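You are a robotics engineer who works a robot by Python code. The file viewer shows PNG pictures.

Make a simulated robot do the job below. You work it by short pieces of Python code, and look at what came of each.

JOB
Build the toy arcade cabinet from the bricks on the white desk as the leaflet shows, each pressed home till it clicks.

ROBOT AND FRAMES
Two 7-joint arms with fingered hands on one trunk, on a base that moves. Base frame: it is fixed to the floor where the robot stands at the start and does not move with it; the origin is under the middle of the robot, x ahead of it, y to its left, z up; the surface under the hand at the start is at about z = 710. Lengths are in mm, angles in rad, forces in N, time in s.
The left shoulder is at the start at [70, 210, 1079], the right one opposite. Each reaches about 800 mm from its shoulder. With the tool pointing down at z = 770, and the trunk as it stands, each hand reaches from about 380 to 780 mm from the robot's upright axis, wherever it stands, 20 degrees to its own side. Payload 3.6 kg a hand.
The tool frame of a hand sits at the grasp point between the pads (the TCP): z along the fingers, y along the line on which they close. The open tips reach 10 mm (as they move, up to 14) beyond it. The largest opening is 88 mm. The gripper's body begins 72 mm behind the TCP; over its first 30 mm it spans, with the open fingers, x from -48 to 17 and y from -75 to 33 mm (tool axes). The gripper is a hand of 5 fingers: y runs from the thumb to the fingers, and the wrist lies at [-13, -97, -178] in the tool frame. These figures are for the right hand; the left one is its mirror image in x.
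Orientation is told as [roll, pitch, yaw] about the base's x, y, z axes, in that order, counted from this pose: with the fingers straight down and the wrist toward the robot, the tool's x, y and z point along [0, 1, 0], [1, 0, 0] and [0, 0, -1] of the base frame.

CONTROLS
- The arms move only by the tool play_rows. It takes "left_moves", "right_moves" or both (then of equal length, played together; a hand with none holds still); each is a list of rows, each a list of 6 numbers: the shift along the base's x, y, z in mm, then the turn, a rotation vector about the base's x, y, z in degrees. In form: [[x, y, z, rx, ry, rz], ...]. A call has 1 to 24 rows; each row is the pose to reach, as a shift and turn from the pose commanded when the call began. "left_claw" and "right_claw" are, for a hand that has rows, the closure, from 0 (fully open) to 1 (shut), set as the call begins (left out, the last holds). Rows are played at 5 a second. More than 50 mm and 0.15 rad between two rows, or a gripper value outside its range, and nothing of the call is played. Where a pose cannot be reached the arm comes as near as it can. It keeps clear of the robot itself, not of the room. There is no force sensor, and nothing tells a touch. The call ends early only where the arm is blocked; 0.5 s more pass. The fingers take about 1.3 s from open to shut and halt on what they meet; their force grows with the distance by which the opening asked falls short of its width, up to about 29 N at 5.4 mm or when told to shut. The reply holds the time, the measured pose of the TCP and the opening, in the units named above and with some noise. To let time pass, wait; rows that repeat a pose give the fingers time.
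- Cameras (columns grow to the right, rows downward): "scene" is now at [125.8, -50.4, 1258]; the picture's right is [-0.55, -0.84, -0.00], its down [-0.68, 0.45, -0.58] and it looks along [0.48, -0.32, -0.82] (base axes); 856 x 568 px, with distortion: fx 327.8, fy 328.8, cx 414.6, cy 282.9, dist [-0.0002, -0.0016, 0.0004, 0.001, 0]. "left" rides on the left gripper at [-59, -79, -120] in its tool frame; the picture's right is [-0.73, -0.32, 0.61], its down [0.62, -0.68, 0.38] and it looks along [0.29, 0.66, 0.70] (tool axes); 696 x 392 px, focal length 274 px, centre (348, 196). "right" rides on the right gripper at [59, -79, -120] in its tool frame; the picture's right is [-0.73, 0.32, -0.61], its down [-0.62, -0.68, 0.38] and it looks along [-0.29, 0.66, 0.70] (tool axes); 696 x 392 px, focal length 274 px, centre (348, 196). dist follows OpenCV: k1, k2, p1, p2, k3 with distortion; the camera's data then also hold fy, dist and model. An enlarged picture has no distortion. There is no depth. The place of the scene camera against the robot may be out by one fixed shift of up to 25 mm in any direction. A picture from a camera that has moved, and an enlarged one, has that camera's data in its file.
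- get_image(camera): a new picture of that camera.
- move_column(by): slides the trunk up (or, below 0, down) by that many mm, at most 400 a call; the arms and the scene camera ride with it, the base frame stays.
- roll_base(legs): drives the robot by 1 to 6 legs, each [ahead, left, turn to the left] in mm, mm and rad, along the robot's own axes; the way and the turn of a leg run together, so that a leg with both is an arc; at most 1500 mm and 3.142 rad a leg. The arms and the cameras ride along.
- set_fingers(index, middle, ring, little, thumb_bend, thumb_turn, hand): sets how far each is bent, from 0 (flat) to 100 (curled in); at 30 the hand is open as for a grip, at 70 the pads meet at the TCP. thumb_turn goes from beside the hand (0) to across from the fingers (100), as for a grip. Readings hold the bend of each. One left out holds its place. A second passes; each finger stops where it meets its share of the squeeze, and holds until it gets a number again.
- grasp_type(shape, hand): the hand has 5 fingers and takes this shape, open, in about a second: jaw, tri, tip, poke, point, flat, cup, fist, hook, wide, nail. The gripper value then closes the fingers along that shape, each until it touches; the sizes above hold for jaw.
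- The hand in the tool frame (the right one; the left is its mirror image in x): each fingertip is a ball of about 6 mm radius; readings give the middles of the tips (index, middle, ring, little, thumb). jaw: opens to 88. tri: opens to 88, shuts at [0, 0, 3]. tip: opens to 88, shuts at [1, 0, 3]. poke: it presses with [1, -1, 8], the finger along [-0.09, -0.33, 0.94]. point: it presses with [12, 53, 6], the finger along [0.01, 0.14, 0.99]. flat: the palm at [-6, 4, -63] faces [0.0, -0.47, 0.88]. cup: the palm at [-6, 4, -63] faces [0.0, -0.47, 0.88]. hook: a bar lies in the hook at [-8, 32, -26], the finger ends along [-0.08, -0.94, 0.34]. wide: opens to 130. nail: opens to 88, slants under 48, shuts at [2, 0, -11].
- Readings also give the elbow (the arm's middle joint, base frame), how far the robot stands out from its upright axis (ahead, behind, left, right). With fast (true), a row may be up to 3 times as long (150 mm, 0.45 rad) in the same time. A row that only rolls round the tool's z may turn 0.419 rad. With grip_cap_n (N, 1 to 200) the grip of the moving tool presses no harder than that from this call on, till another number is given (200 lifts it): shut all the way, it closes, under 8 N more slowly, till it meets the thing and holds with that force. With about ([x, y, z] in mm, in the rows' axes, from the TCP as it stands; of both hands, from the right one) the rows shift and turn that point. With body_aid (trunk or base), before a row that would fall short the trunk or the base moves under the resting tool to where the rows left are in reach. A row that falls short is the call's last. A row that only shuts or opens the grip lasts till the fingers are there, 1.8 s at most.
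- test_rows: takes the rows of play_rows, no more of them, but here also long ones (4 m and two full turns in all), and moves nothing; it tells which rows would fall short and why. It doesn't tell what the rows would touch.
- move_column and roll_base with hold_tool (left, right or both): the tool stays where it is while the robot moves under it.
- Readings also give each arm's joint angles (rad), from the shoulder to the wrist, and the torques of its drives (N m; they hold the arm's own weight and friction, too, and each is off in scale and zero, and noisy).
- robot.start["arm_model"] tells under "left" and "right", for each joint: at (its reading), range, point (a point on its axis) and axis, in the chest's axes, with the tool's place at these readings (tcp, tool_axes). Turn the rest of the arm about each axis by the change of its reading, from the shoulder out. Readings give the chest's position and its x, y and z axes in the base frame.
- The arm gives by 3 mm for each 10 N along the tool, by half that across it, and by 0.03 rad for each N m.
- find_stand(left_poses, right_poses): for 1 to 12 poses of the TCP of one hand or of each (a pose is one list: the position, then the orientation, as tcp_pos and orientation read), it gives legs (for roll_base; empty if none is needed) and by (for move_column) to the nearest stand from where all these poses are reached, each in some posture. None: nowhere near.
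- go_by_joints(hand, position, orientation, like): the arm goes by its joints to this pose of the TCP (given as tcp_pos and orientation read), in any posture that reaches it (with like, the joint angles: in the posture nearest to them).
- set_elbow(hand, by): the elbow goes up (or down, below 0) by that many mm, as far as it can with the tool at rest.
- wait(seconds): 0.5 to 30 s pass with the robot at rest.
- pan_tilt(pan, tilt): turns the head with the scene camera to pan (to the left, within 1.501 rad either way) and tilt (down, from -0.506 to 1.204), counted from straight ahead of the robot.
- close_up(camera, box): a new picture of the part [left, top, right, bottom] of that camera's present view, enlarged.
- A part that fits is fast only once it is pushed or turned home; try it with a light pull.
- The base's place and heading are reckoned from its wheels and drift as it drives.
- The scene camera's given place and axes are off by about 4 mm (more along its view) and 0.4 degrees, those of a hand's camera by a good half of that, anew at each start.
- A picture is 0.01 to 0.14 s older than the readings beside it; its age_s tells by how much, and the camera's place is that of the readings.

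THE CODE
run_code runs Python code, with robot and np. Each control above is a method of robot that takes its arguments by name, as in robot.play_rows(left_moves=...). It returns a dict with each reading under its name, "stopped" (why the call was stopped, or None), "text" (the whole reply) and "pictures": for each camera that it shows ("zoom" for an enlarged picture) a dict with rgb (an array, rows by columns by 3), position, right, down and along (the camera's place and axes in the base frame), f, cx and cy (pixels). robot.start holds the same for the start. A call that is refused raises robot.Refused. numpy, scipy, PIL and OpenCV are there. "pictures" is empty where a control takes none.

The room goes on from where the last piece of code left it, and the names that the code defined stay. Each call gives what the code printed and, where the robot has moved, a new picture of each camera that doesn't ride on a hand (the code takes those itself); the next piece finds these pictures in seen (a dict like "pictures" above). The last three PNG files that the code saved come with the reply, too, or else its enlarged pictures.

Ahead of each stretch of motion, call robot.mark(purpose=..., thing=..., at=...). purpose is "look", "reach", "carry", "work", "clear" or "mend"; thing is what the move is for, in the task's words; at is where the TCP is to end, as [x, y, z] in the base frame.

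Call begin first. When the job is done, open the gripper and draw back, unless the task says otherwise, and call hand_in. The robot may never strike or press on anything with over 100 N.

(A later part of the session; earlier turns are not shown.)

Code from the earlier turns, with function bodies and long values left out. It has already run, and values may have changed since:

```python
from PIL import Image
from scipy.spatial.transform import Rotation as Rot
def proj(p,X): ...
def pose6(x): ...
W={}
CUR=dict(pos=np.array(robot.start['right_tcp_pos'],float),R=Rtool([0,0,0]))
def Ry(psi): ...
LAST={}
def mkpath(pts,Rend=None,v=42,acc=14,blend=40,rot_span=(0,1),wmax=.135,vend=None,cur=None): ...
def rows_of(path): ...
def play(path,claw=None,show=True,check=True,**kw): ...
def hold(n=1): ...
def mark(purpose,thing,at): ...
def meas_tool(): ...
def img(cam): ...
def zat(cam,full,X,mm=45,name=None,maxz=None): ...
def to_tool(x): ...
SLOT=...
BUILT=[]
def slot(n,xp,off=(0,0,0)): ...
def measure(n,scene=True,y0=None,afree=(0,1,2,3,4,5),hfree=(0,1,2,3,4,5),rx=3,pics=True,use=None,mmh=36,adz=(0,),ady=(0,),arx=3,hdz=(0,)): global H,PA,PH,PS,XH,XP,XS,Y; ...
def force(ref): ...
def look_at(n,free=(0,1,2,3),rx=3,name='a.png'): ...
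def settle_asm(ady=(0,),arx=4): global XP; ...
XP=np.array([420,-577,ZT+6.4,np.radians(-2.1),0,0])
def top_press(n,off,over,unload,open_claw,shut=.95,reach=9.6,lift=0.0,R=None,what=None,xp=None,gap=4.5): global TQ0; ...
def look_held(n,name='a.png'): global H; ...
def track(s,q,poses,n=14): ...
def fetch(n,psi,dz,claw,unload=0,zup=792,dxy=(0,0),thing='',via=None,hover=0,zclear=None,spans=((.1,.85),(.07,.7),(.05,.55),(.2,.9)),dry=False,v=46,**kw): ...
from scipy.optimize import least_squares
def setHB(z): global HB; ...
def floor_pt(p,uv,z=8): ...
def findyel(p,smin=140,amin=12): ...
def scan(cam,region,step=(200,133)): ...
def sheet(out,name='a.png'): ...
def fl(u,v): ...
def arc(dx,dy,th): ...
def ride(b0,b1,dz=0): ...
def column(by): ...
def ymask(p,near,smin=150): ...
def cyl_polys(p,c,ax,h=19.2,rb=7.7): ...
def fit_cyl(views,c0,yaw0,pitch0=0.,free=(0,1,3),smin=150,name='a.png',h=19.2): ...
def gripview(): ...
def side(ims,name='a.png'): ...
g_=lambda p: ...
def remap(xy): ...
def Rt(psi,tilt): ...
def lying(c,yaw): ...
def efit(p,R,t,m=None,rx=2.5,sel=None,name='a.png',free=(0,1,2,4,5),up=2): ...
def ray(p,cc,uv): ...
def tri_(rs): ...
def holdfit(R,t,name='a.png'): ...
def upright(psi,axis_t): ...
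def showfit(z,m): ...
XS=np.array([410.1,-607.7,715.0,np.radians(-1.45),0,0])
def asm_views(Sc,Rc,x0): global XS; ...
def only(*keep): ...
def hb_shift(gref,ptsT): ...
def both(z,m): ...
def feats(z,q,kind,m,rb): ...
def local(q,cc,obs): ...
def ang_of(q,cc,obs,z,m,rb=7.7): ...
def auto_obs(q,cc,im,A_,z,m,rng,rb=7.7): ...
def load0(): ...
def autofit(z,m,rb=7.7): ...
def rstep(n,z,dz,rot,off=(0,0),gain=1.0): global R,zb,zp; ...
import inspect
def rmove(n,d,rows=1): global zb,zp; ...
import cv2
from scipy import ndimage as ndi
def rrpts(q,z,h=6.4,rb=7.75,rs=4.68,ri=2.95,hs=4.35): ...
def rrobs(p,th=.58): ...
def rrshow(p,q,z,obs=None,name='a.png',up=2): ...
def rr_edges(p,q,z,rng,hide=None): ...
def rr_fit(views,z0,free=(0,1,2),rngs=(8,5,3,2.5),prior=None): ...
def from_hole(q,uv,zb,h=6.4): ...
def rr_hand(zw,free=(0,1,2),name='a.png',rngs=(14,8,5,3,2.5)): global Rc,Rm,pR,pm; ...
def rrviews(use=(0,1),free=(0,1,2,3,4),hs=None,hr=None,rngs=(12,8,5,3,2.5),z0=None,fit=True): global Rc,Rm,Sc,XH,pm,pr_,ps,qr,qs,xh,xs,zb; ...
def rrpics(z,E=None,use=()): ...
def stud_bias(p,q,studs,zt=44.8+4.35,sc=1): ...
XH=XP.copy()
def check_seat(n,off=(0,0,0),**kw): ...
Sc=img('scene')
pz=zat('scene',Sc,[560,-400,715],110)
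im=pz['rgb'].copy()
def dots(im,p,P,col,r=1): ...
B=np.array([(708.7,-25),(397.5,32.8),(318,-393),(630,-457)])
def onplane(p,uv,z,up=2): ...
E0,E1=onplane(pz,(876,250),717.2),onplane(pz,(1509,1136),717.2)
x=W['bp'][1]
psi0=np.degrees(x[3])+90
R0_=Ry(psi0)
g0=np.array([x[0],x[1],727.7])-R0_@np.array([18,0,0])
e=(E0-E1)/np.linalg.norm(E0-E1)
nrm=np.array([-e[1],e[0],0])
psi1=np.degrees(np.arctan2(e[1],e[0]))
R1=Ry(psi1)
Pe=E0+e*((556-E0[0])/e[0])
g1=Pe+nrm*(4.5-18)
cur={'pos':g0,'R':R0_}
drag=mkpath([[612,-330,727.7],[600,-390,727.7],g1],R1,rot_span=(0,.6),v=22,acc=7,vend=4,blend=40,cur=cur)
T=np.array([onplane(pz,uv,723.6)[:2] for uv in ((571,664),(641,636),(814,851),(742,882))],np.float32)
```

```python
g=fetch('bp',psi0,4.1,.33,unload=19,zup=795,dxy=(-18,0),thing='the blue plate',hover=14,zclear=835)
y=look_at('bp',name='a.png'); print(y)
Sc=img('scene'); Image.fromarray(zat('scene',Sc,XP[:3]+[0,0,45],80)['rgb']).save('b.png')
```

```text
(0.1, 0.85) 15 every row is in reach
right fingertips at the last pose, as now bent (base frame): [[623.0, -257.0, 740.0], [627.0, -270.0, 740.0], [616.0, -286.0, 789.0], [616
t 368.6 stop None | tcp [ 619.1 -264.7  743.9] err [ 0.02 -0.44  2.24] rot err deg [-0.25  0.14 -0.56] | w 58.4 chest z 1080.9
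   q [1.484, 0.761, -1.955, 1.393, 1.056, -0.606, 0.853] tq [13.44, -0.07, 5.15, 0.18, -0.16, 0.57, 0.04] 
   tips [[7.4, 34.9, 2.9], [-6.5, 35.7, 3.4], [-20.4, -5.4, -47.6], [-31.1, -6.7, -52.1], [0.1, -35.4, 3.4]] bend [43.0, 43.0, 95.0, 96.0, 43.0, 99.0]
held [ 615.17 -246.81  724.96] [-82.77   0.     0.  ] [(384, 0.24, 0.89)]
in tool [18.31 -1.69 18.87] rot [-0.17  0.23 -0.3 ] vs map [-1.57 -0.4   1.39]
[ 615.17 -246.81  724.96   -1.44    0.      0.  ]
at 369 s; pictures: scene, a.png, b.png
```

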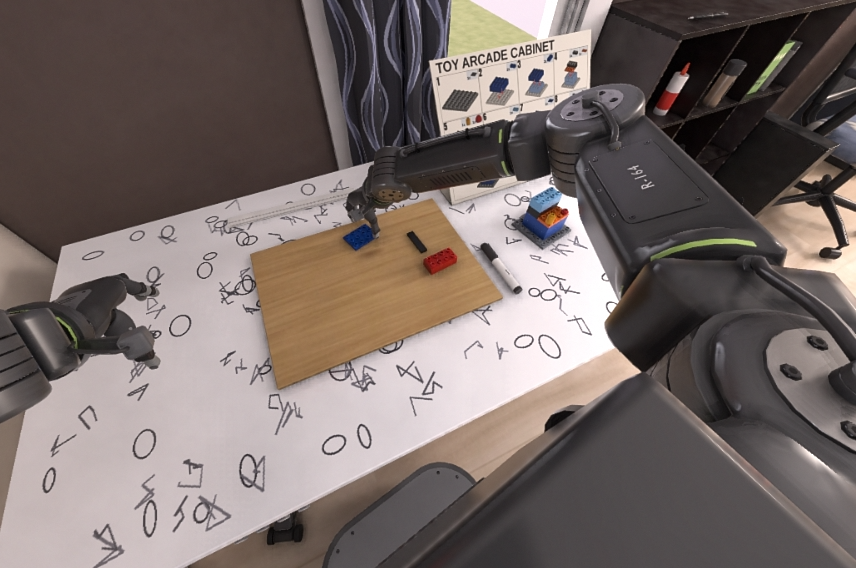

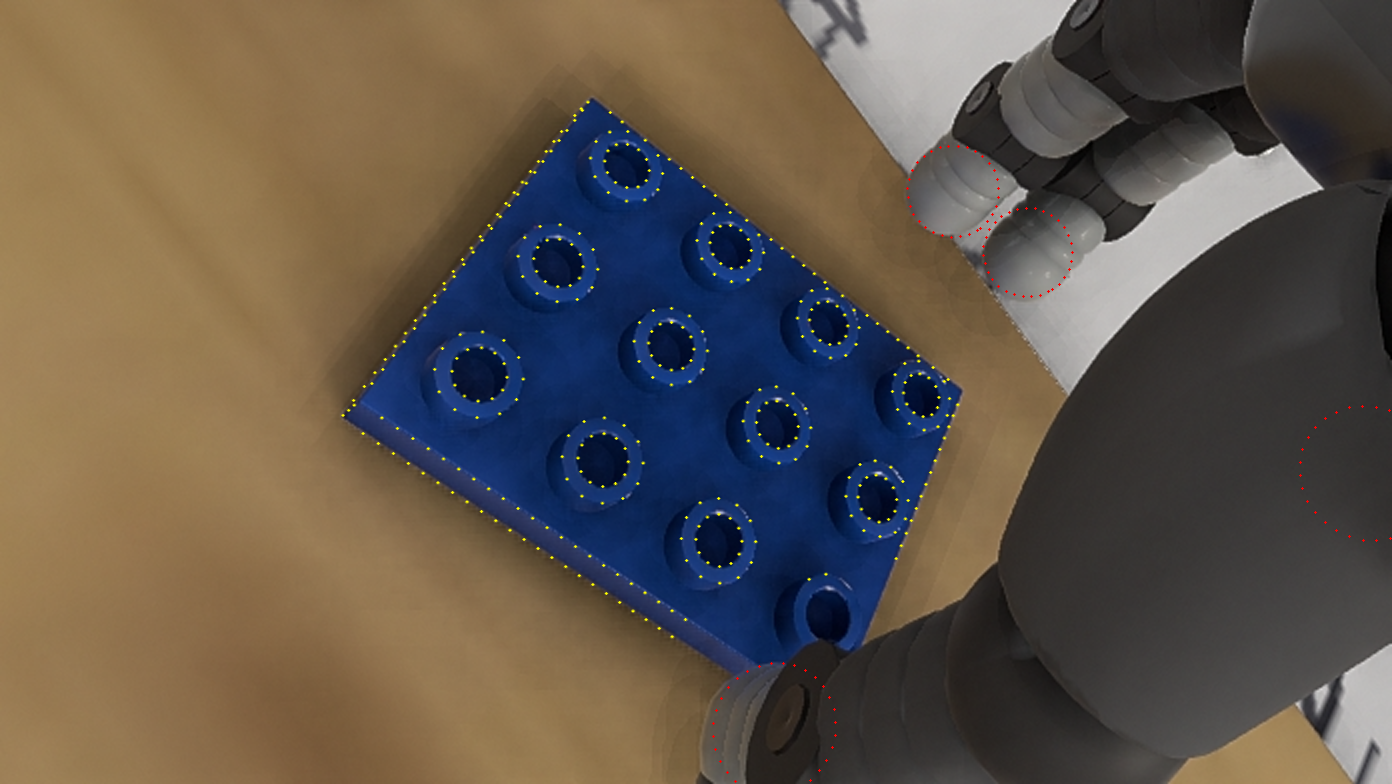

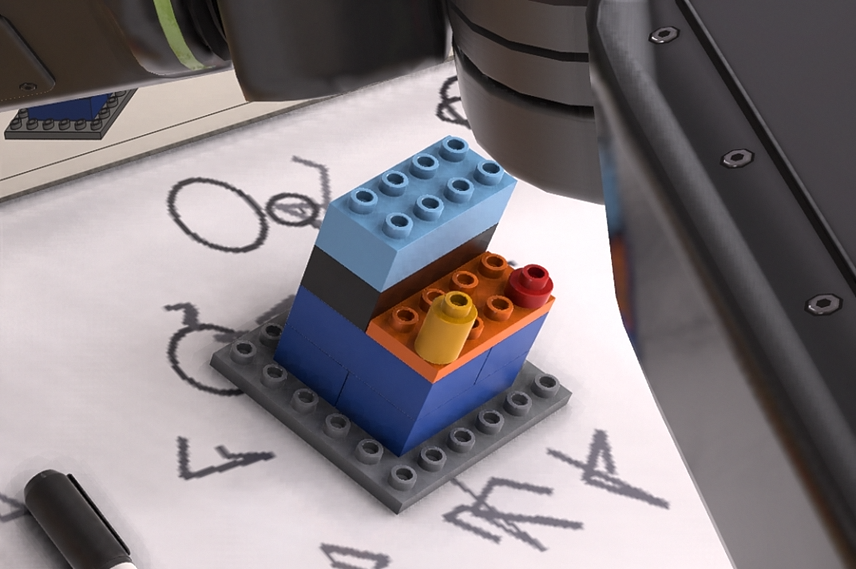

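```python
ps=settle_asm(); W['bp'][1][:]=y
p0=CUR['pos'].copy(); R=CUR['R'].copy(); d=R@np.array([0,-1.6,0]); d[2]=-15.6; TQ0=LAST['right_joint torques']
play([(p0+d*s,R) for s in (.35,.75,1)],claw=.38); print(force(TQ0))
y=look_at('bp',name='a.png')
```

```text
asm [ 409.1  -606.12  715.43] yaw [0.81 0.   0.  ] n 1334 med 0.38 in 0.9
asm shift [ 0.1  -0.02] 0.11
t 369.5 stop None | tcp [ 617.8 -264.5  729.4] err [ 0.3  -0.03  3.34] rot err deg [-0.33 -0.16 -0.45] | w 54.2 chest z 1080.9
   q [1.449, 0.75, -1.951, 1.37, 1.025, -0.581, 0.869] tq [10.87, 0.21, 4.2, 0.2, -0.07, 0.24, 0.05] 
   tips [[6.5, 33.2, 2.5], [-6.6, 33.3, 3.1], [-20.4, -5.4, -47.6], [-31.1, -6.7, -52.1], [0.0, -33.7, 2.6]] bend [46.0, 46.0, 95.0, 96.0, 45.0, 99.0]
[ 0.08 -0.22 -4.04]
held [ 615.19 -246.36  724.96] [-82.73   0.     0.  ] [(355, 0.26, 0.87)]
in tool [18.35 -0.37  4.33] rot [ 0.11  0.34 -0.23] vs map [0.03 0.45 0.01]
at 369 s; pictures: scene, a.png
```

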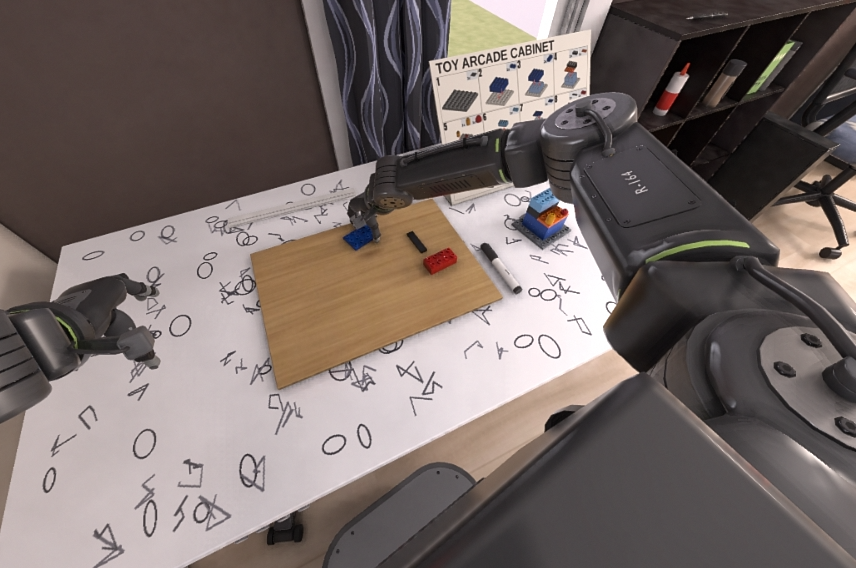

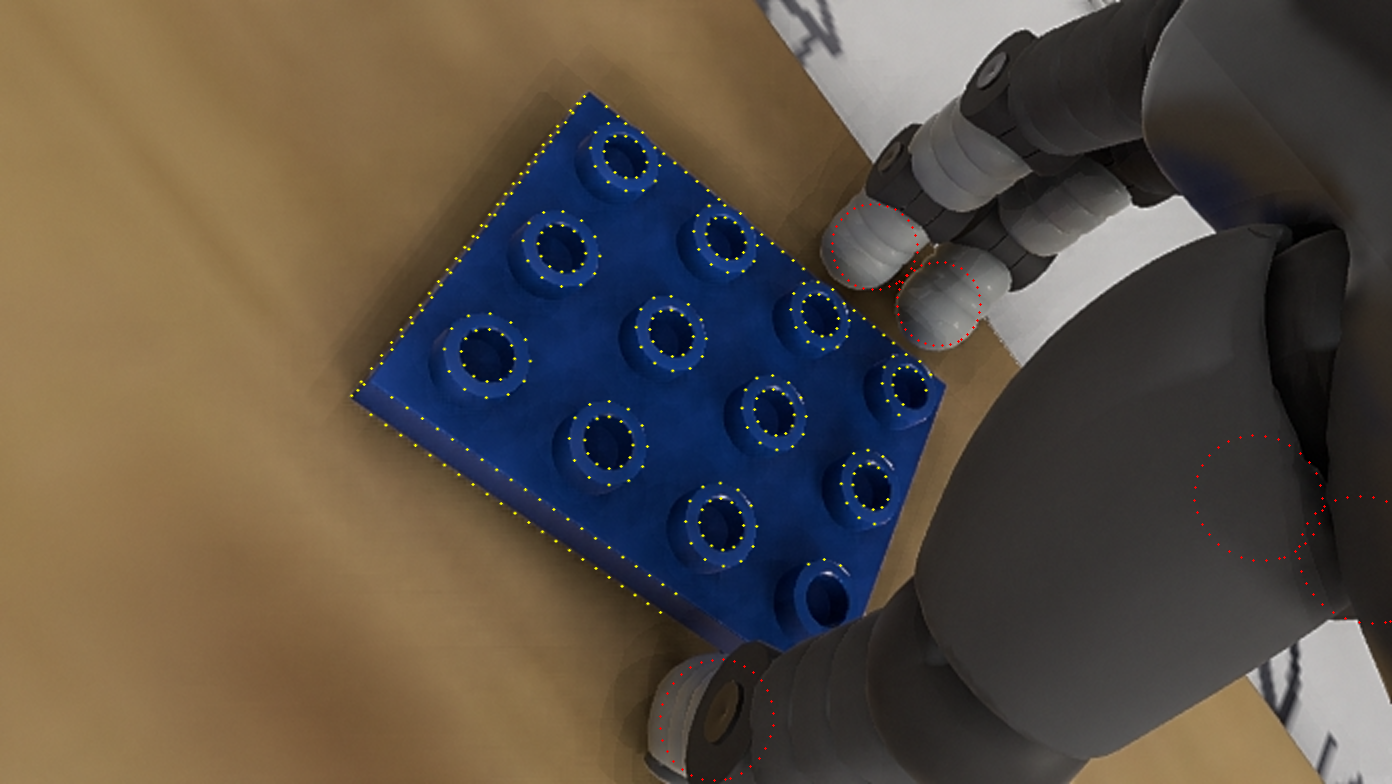

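```python
play(hold(4),claw=1.0,grip_cap_n=3); print(force(TQ0))
y=look_at('bp',free=(0,1,2,3,4,5),name='a.png')
```

```text
t 370.9 stop None | tcp [ 618.1 -264.6  729.6] err [ 0.6  -0.13  3.54] rot err deg [ 0.16  0.14 -0.39] | w 44.2 chest z 1080.8
   q [1.449, 0.75, -1.951, 1.367, 1.037, -0.576, 0.86] tq [11.0, 0.35, 3.78, 0.48, -0.07, 0.0, -0.02] 
   tips [[7.6, 26.9, 3.0], [-6.7, 27.2, 2.7], [-20.6, -6.3, -49.7], [-30.3, -6.7, -55.7], [-0.1, -30.0, 3.1]] bend [51.0, 51.0, 98.0, 99.0, 48.0, 100.0]
[-1.87 -0.51 -2.94]
held [ 614.07 -246.39  724.94] [-82.63  -0.07  -0.05] [(365, 0.24, 0.85)]
in tool [18.56 -1.74  4.72] rot [-0.16 -0.25 -0.26] vs map [-1.1   0.42 -0.02]
at 371 s; pictures: scene, a.png
```

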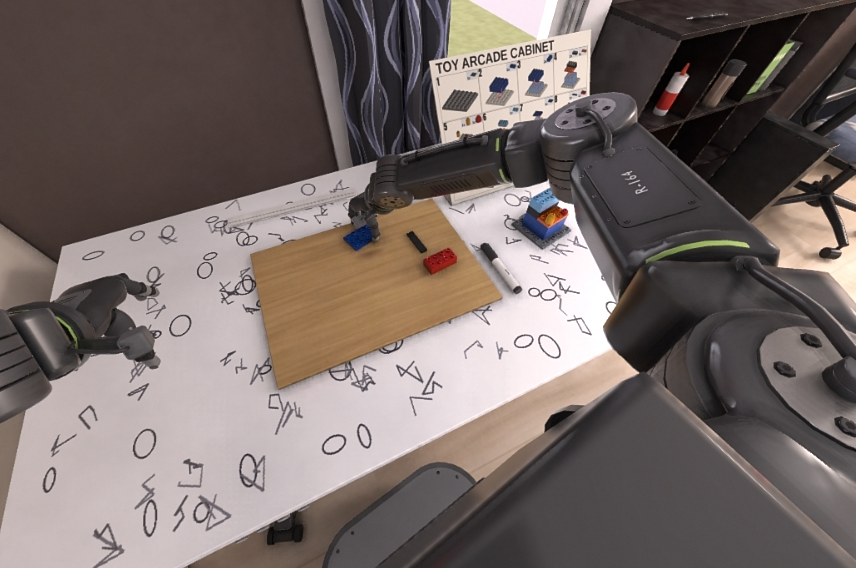

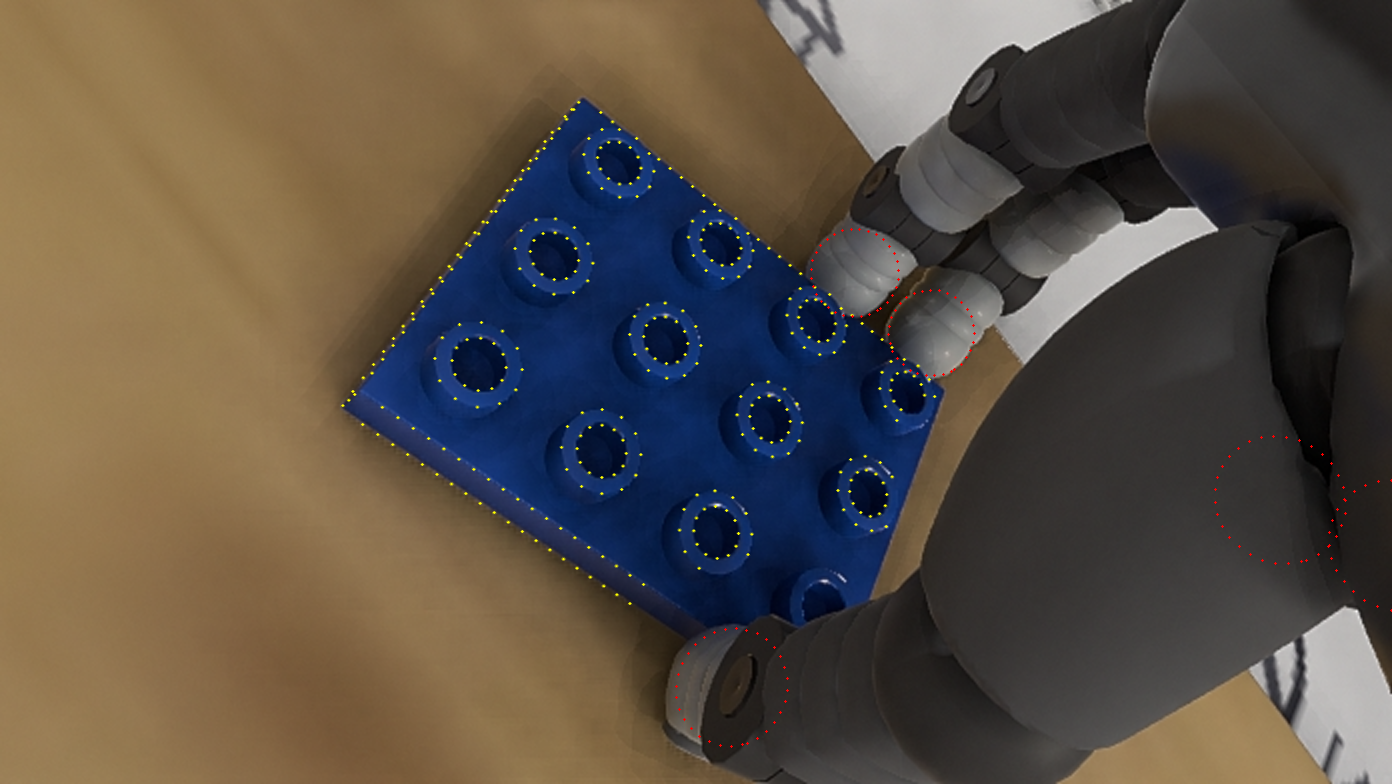

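```python
H=to_tool(y); z0=CUR['pos'][2]
Pe=E0+e*((545-E0[0])/e[0]); g1=Pe+nrm*(5.5-18.5); g1[2]=z0+.6
drag=mkpath([[617,-330,z0+.2],[604,-395,z0+.4],g1],R1,rot_span=(0,.6),v=22,acc=7,vend=4,blend=40)
print(len(drag),g1,[round(min(-cv2.pointPolygonTest(T,(float(q[0]),float(q[1])),True) for q in [p+R@np.array([a,b-1.7,0]) for a in np.linspace(-14,50,9) for b in(-24,24)]+[p+R@np.array([0,-37,0])]),0) for p,R in drag])
mark('carry','the blue plate (slid to the edge of the board to get a grip)',g1)
play(drag); print(force(TQ0))
y=look_held('bp',name='a.png')
Sc=img('scene'); pz2=zat('scene',Sc,y[:3],55); Image.fromarray(pz2['rgb']).save('b.png')
```

```text
14 [ 542.49 -453.49  726.66] [57.0, 48.0, 35.0, 22.0, 13.0, 13.0, 21.0, 15.0, 13.0, 26.0, 37.0, 45.0, 50.0, 52.0]
t 374.4 stop None | tcp [ 541.3 -454.5  727.5] err [-1.19 -1.01  0.84] rot err deg [ 0.27  0.47 -0.39] | w 40.3 chest z 1084.3
   q [1.426, 1.164, -1.957, 1.468, 0.988, -0.543, 0.916] tq [9.02, 0.92, 4.21, 0.15, -0.02, 0.04, -0.03] 
   tips [[8.1, 25.7, 4.2], [-6.5, 23.9, 3.3], [-21.2, -4.6, -51.9], [-30.2, -5.6, -56.5], [-0.3, -28.0, 1.4]] bend [51.0, 54.0, 99.0, 100.0, 50.0, 100.0]
[-1.69 -0.74 -5.33]
held [ 546.56 -437.32  722.22] [-102.31   -0.57   -0.09] [(246, 0.63, 0.67)]
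in tool [17.87  1.77  5.31] rot [-0.73 -0.71  0.79] vs map [ 3.29 -1.37 -0.63]
at 374 s; pictures: scene, a.png, b.png
```

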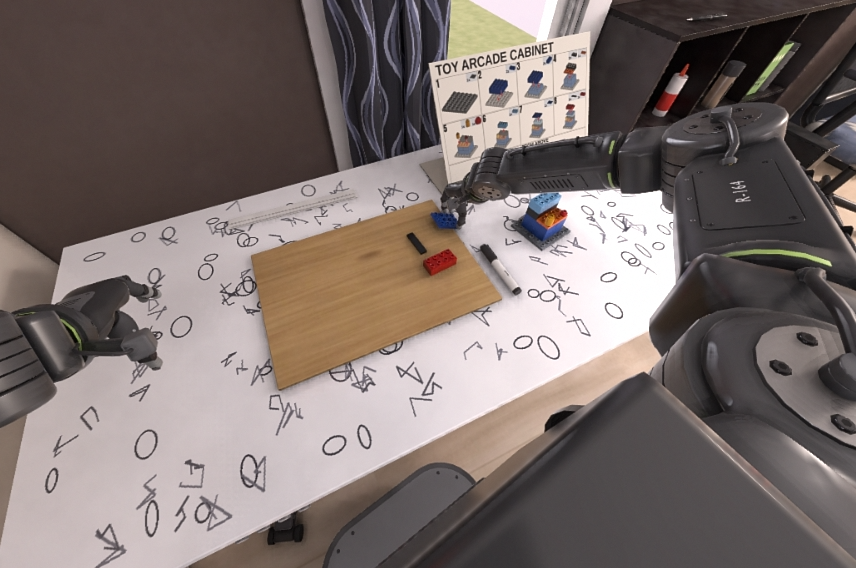

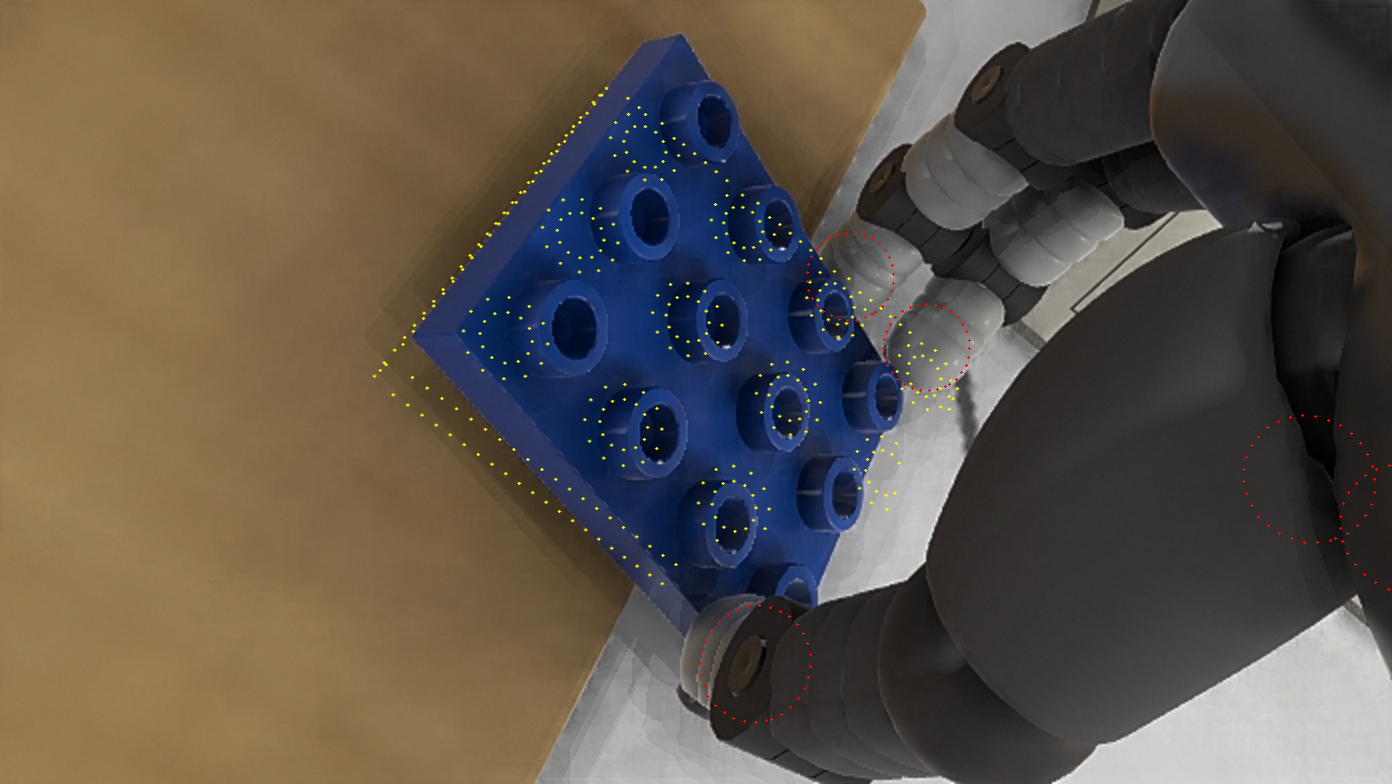

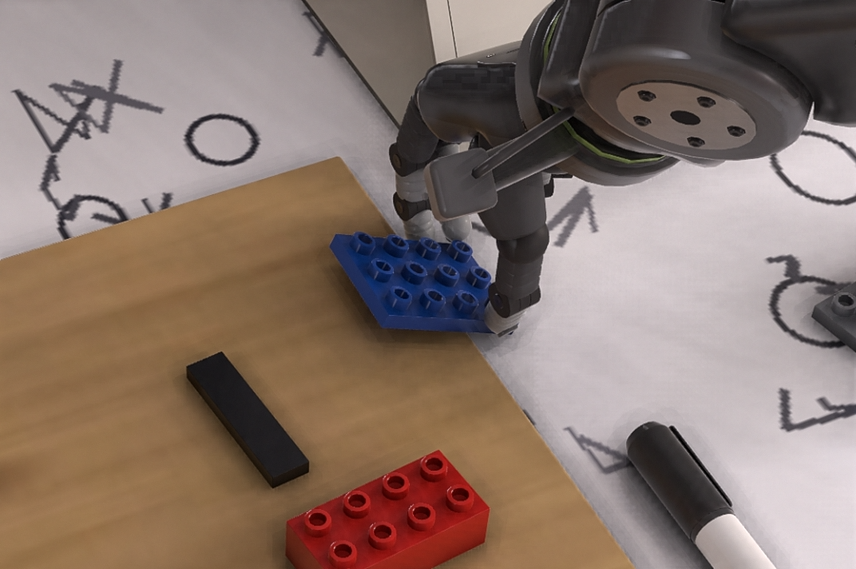

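```python
Rc=img('right'); p=zat('right',Rc,y[:3],48); mb=W['bp'][0]
R_,t_=pose6(y); ax=R1[:,1]
Q=Rot.from_rotvec(ax*np.radians(18)).as_matrix()
if (Q@R1[:,0])[2]<0: Q=Q.T
piv=Pe.copy()
res_=efit(p,Q@R_,piv+Q@(t_+[0,0,1.3]-piv),mb,rx=5,name='a.png',free=(0,1,2,3,4,5)); print(res_)
```

```text
held [-3.05 -2.13  0.7 ] [-2.58 -1.34  1.8 ] [(288, 0.63, 0.7)]
(array([[-0.25,  0.97, -0.04],
       [-0.91, -0.25, -0.33],
       [-0.33, -0.04,  0.94]]), array([ 544.65, -436.32,  725.93]))
at 374 s; pictures: a.png
```

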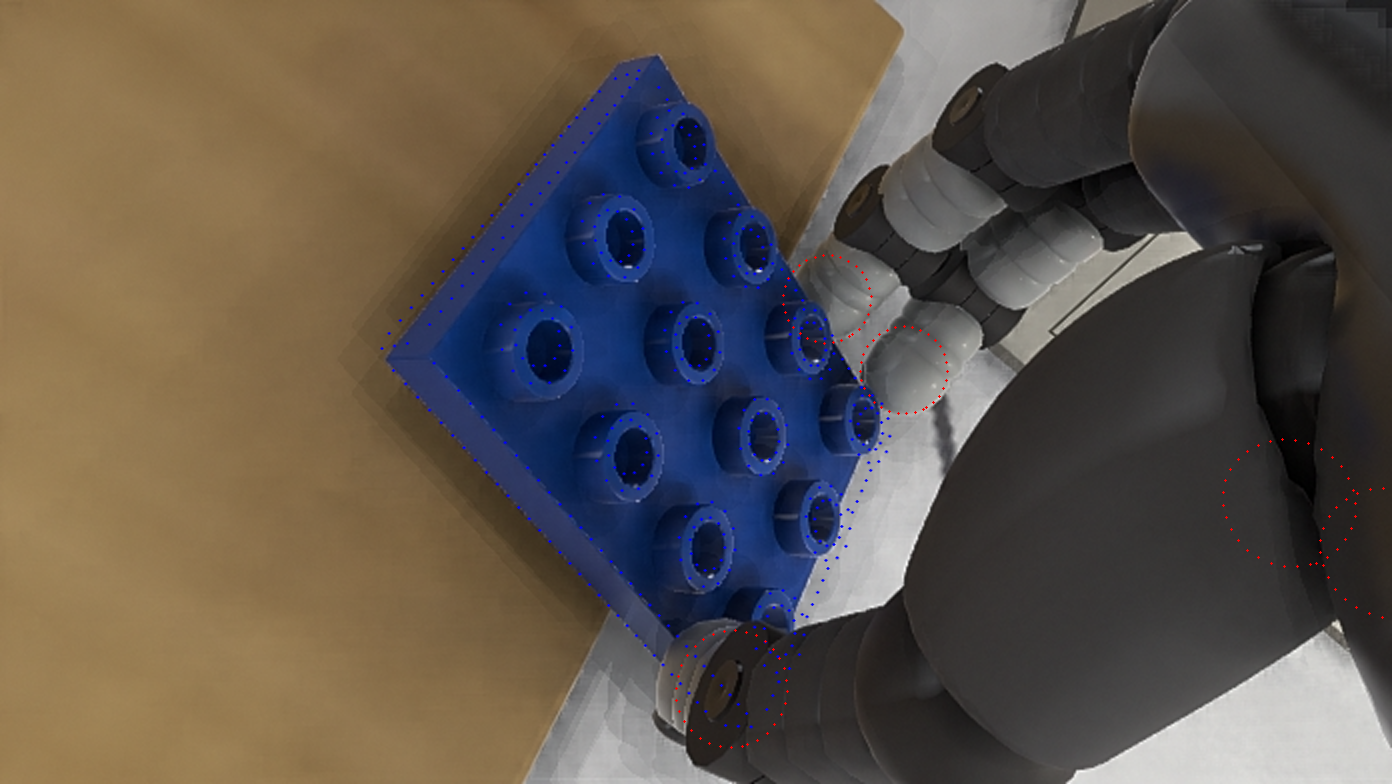

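```python
uv=np.array([(688,143),(756,247),(815,340),(864,424),(624,237),(700,345),(764,436),(821,517),(548,350),(633,457),(709,548)],float)/2-.5
P=np.array([(a,b,4.35) for b in(16,0,-16) for a in(-24,-8,8,24)])[:11]
Ri,ti=res_
f=lambda x:(proj(p,P@(Rot.from_rotvec(x[3:]).as_matrix()@Ri).T+ti+x[:3])-uv).ravel()
s=least_squares(f,np.zeros(6),x_scale=[1,1,1,.03,.03,.03]); Ri=Rot.from_rotvec(s.x[3:]).as_matrix()@Ri; ti=ti+s.x[:3]; print(np.abs(s.fun).max())
Ri,ti=efit(p,Ri,ti,mb,rx=.5,name='a.png',free=(0,1,2,3,4,5)); print(Ri,ti,np.degrees(np.arccos(Ri[2,2])))
pm,Rm=meas_tool()
cor=np.array([(a,b,c) for a in(-31.8,31.8) for b in(-23.8,23.8) for c in(-6.4,)])@Ri.T+ti; print('bottom corners',cor)
for zb_ in (716.2,717.2,718.2):
    A,B_=onplane(p,(790,256),zb_),onplane(p,(523,783),zb_); e2=(A-B_)/np.linalg.norm(A-B_); n2=np.array([-e2[1],e2[0],0])
    com=ti-Ri[:,2]*2.3
    print(zb_,'com inside',(com-A)@n2,'edge under plate by',(ti-Ri[:,2]*6.4-(A+e2*((ti-A)@e2)))@Ri[:,2],'edge in tool x',[(Rm.T@(X-pm)).round(1) for X in(A,B_)], 'along plate from centre',(ti-(A+e2*((ti-A)@e2)))@Ri[:,0])
print('plate in tool',Rm.T@(ti-pm),Rm.T@Ri)
```

```text
1.1807281197156954
held [ 0.4   0.55 -0.5 ] [0.38 0.04 0.42] [(410, 0.29, 0.92)]
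[[-0.19  0.98 -0.09]
 [-0.89 -0.21 -0.4 ]
 [-0.41  0.    0.91]] [ 544.19 -435.75  727.45] 24.458036420943298
bottom corners [[ 527.58 -399.85  734.79]
 [ 574.12 -409.88  734.79]
 [ 515.38 -456.44  708.46]
 [ 561.91 -466.47  708.46]]
716.2 com inside 6.895249752664336 edge under plate by 1.3789793129525911 edge in tool x [array([13.4, 33.3, 11. ]), array([ 12.5, -44.3,  11.7])] along plate from centre -10.065572391515339
717.2 com inside 6.5446319793626815 edge under plate by 0.6138398270650424 edge in tool x [array([13.7, 32.4, 10. ]), array([ 12.8, -44.6,  10.7])] along plate from centre -9.332477522146956
718.2 com inside 6.194014206061041 edge under plate by -0.15129965882250593 edge in tool x [array([14.1, 31.6,  9.1]), array([ 13.2, -44.9,   9.7])] along plate from centre -8.599382652778573
plate in tool [18.95 -0.91  0.12] [[-0.91 -0.01 -0.41]
 [-0.01  1.   -0.01]
 [ 0.41 -0.01 -0.91]]
at 374 s; pictures: a.png
```

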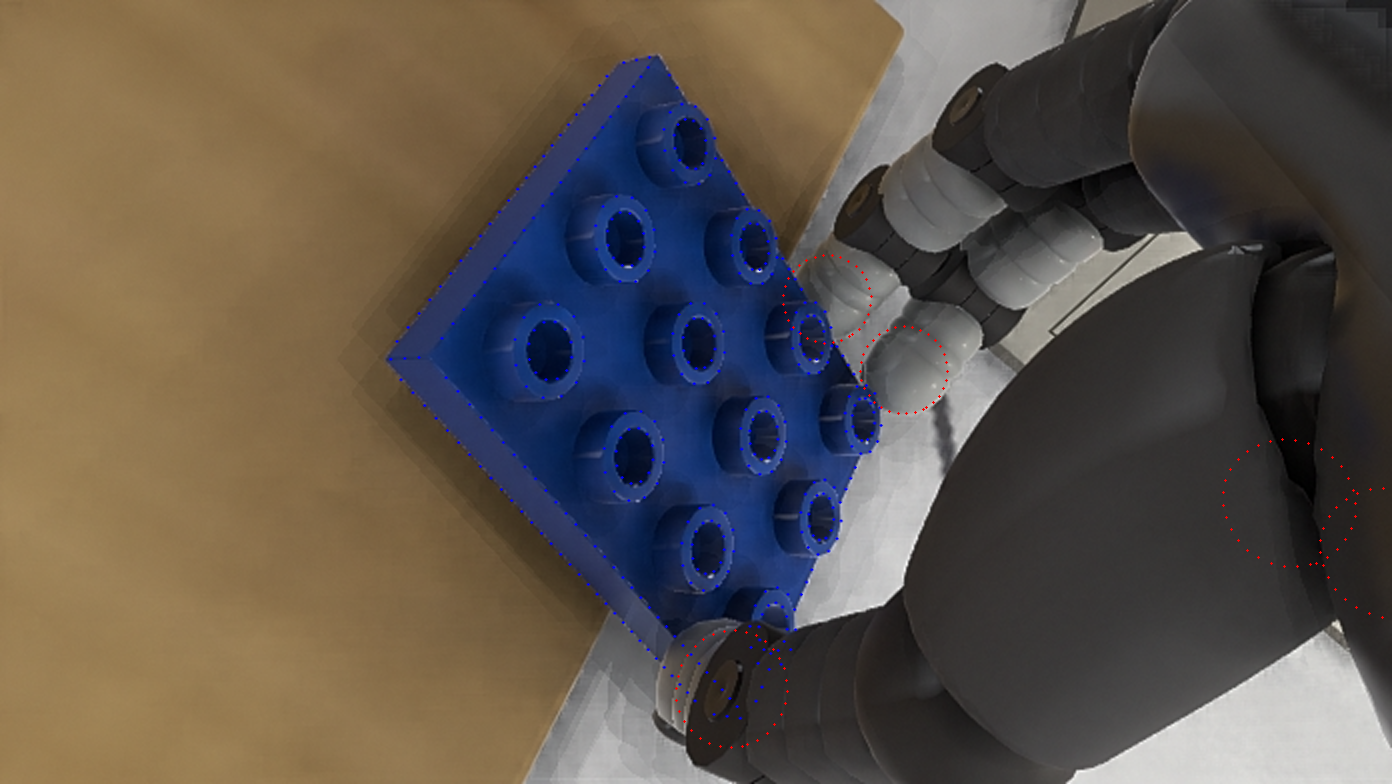

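```python
p0=CUR['pos'].copy(); R=CUR['R'].copy(); d=R@np.array([-3.0,0,0])
play([(p0+d*.6,R),(p0+d,R)])
Rc=img('right'); p=zat('right',Rc,ti,48)
Qb=Rot.from_rotvec(ax*np.radians(2.5)).as_matrix()
if (Qb@Ri)[2,2]<Ri[2,2]: Qb=Qb.T
Ri,ti=efit(p,Qb@Ri,ti+d+[0,0,-1.3],mb,rx=2.5,name='a.png',free=(0,1,2,3,4,5)); print(ti,np.degrees(np.arccos(Ri[2,2])))
def board_edge(p,z=717.6):
    im=cv2.GaussianBlur(p['rgb'].astype(float),(0,0),1); wood=(im[...,0]-im[...,2])/(im[...,0]+5); pts=[]
    for s_ in list(np.arange(-60,-32,2))+list(np.arange(34,70,2)):
        X=Pe+e*s_; X[2]=z; ts=np.arange(-6,6,.1); U=proj(p,X+ts[:,None]*nrm)
        if U.min()<2 or U[:,0].max()>693 or U[:,1].max()>389: continue
        v=ndi.map_coordinates(wood,[U[:,1],U[:,0]],order=1); br=ndi.map_coordinates(im[...,2],[U[:,1],U[:,0]],order=1)
        if v[-10:].mean()>.3 and v[:10].mean()<.12 and br[:10].mean()>70: pts.append((s_,ts[np.argmin(abs(br-(br[:25].mean()+br[-25:].mean())/2))]))
    pts=np.array(pts); k=np.polyfit(pts[:,0],pts[:,1],1); return Pe+nrm*k[1]+[0,0,z-717.2],k,len(pts)
A,k,n_=board_edge(p); print(A,k,n_,'com inside',(ti-Ri[:,2]*2.3-A)@nrm,'along',(ti-A)@Ri[:,0]); pm,Rm=meas_tool(); print('edge in tool',Rm.T@(A-pm))
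```

```text
t 375.4 stop None | tcp [ 542.  -456.   727.9] err [0.09 0.44 1.24] rot err deg [ 0.27  0.47 -0.39] | w 38.4 chest z 1084.3
   q [1.428, 1.168, -1.957, 1.466, 0.997, -0.541, 0.906] tq [9.31, 1.7, 4.46, 0.35, -0.25, 0.21, 0.02] 
   tips [[8.0, 25.7, 2.8], [-7.0, 22.9, 2.2], [-21.2, -4.6, -51.9], [-30.2, -5.6, -56.5], [0.0, -25.6, 1.9]] bend [52.0, 55.0, 99.0, 100.0, 52.0, 100.0]
held [-3.45 -0.07 -0.48] [ 0.36 -0.21  1.39] [(405, 0.28, 0.93)]
[ 544.26 -435.37  727.  ] 23.352534456912704
[ 544.96 -440.92  717.6 ] [ 0.01 -0.18] 21 com inside 6.21277536982307 along -8.57315654265419
edge in tool [15.34 -0.01 10.35]
at 375 s; pictures: scene, a.png
```

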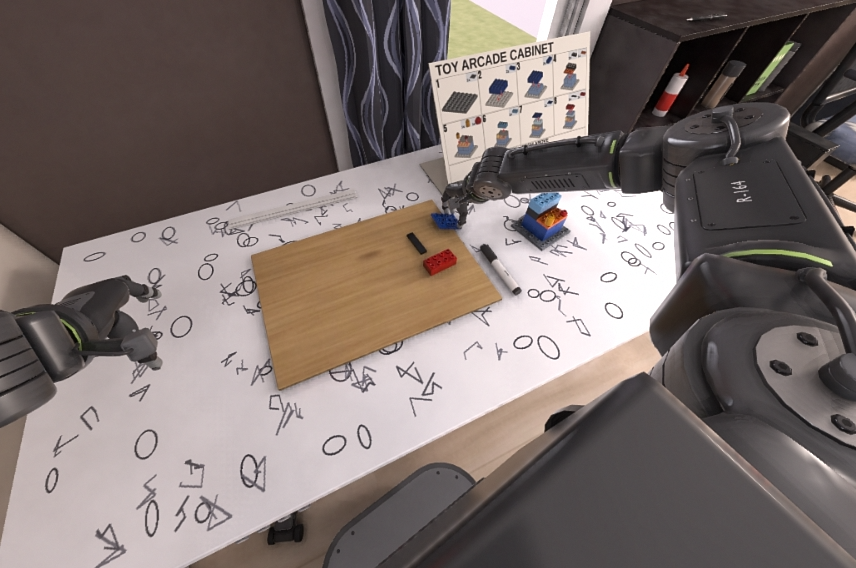

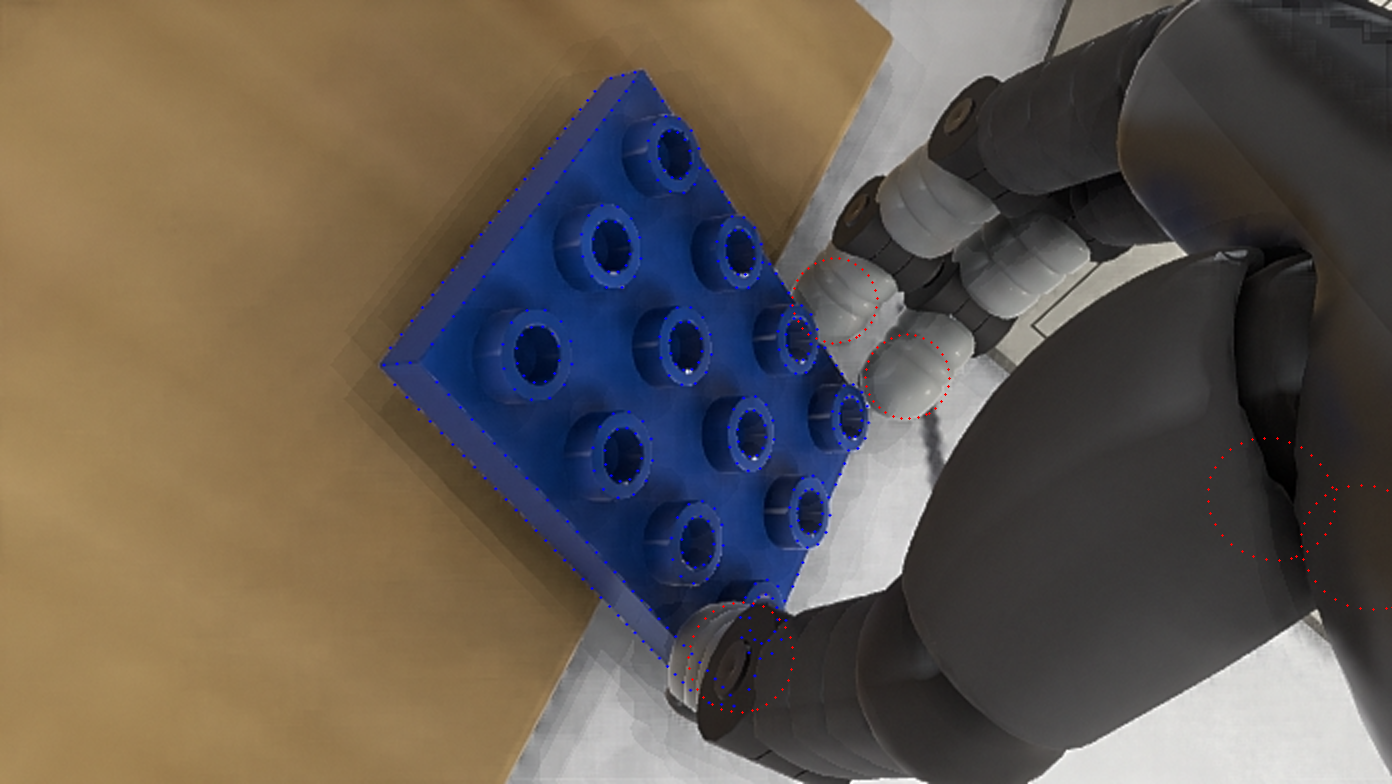

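```python
mark('reach','the blue plate',CUR['pos']+[0,0,-4])
play(hold(3),claw=.35,grip_cap_n=15)
W['bp'][1][:]=[545.5+8.6*nrm[0],-440.9+8.6*nrm[1],724,np.radians(-101.5),0,0]
y=look_at('bp',free=(0,1,2,3,4,5),rx=5,name='a.png'); print(y)
Rc=img('right'); p=zat('right',Rc,y[:3],48); A,k,n_=board_edge(p,y[2]-6.4); pm,Rm=meas_tool(); print('edge in tool',Rm.T@(A-pm),k,n_,'centre inside',(y[:3]-A)@nrm)
```

```text
t 377.1 stop None | tcp [ 542.  -456.3  727.5] err [0.09 0.14 0.84] rot err deg [ 0.27  0.47 -0.39] | w 57.6 chest z 1084.3
   q [1.426, 1.168, -1.957, 1.466, 0.995, -0.539, 0.906] tq [9.81, 1.21, 5.03, 0.21, -0.2, 0.46, 0.05] 
   tips [[7.6, 33.9, 4.1], [-6.6, 33.9, 2.7], [-20.8, -5.6, -46.6], [-30.3, -6.9, -51.6], [0.9, -35.4, 2.8]] bend [44.0, 44.0, 95.0, 96.0, 44.0, 99.0]
held [ 544.16 -432.23  724.14] [-101.08   -0.1     0.1 ] [(410, 0.27, 0.97)]
in tool [24.01 -2.66  3.45] rot [-0.44 -0.29 -0.44] vs map [-3.    0.24  0.14]
[ 544.16 -432.23  724.14   -1.76   -0.      0.  ]
edge in tool [14.76 -0.07  9.8 ] [ 0.01 -1.06] 18 centre inside 9.25026400606248
at 377 s; pictures: scene, a.png
```

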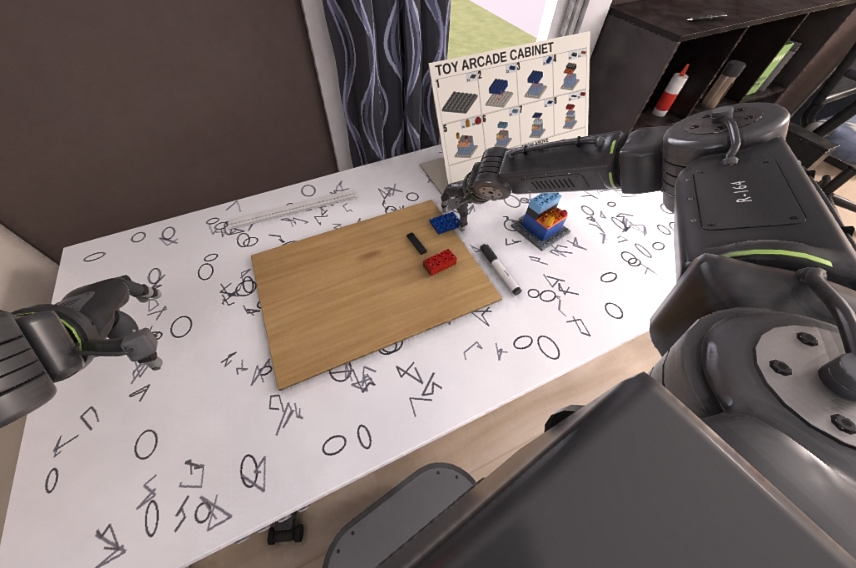

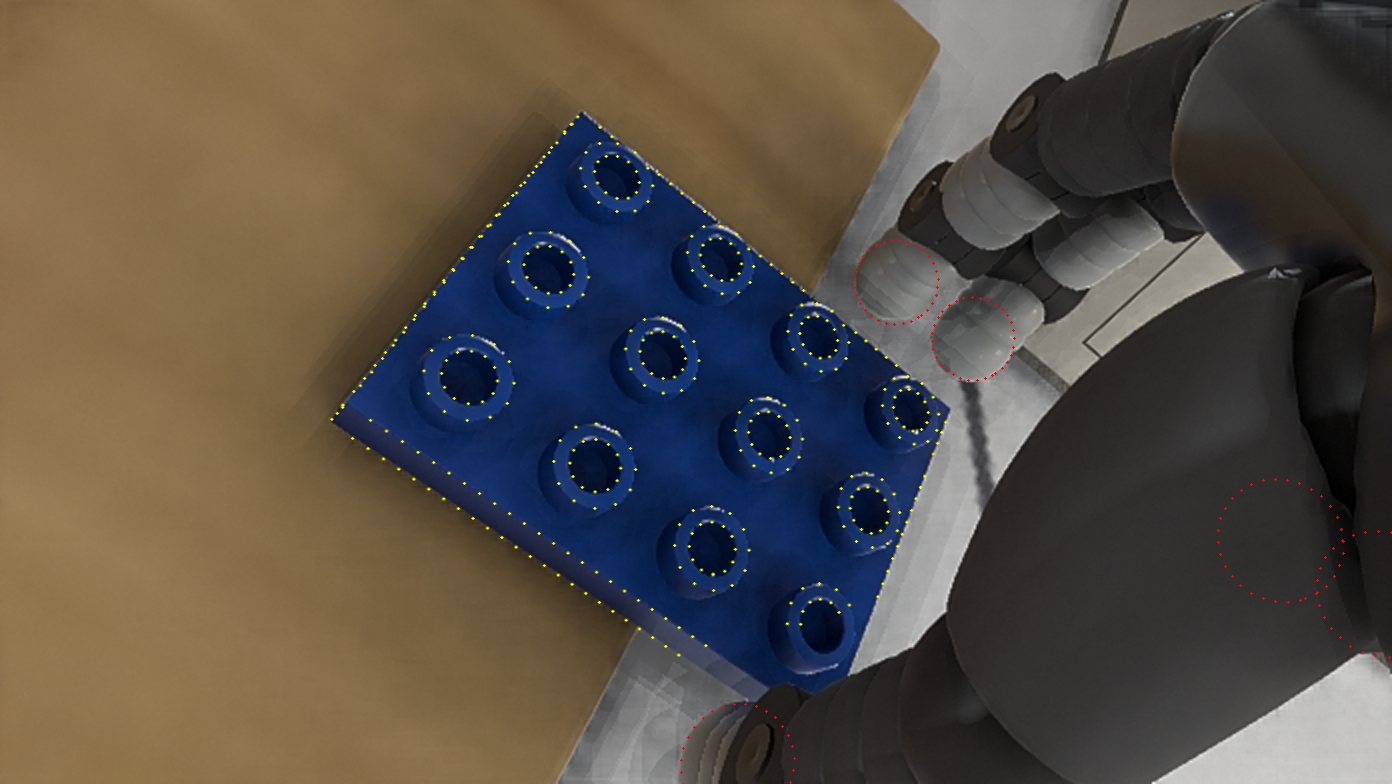

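```python
W['bp'][1][:]=y; W['bp'][1][4:]=0
p0=CUR['pos'].copy(); R=CUR['R'].copy(); d=R@np.array([2.3,-2.0,0]); d[2]=-3.3; TQ0=LAST['right_joint torques']
play([(p0+d*[.5,.5,.7],R),(p0+d,R)],claw=.40); print(force(TQ0))
y=look_at('bp',free=(0,1,2,3),rx=3,name='a.png')
```

```text
t 378.1 stop None | tcp [ 541.  -454.2  723.1] err [ 0.61 -0.41 -0.26] rot err deg [ 0.27  0.47 -0.39] | w 54.3 chest z 1084.3
   q [1.415, 1.162, -1.955, 1.466, 0.977, -0.534, 0.923] tq [9.54, 0.9, 5.25, 0.23, -0.19, 0.46, 0.04] 
   tips [[7.0, 31.9, 3.8], [-7.8, 31.9, 3.1], [-21.1, -5.9, -45.4], [-31.6, -7.4, -51.0], [0.4, -32.3, 3.0]] bend [46.0, 46.0, 95.0, 96.0, 45.0, 99.0]
[ 0.92  0.16 -0.9 ]
held [ 546.18 -431.11  723.68] [-99.79   0.     0.  ] [(399, 0.34, 0.96)]
in tool [23.67  0.46 -0.52] rot [-0.51 -0.18 -1.73] vs map [ 2.02  1.12 -0.46]
at 378 s; pictures: scene, a.png
```

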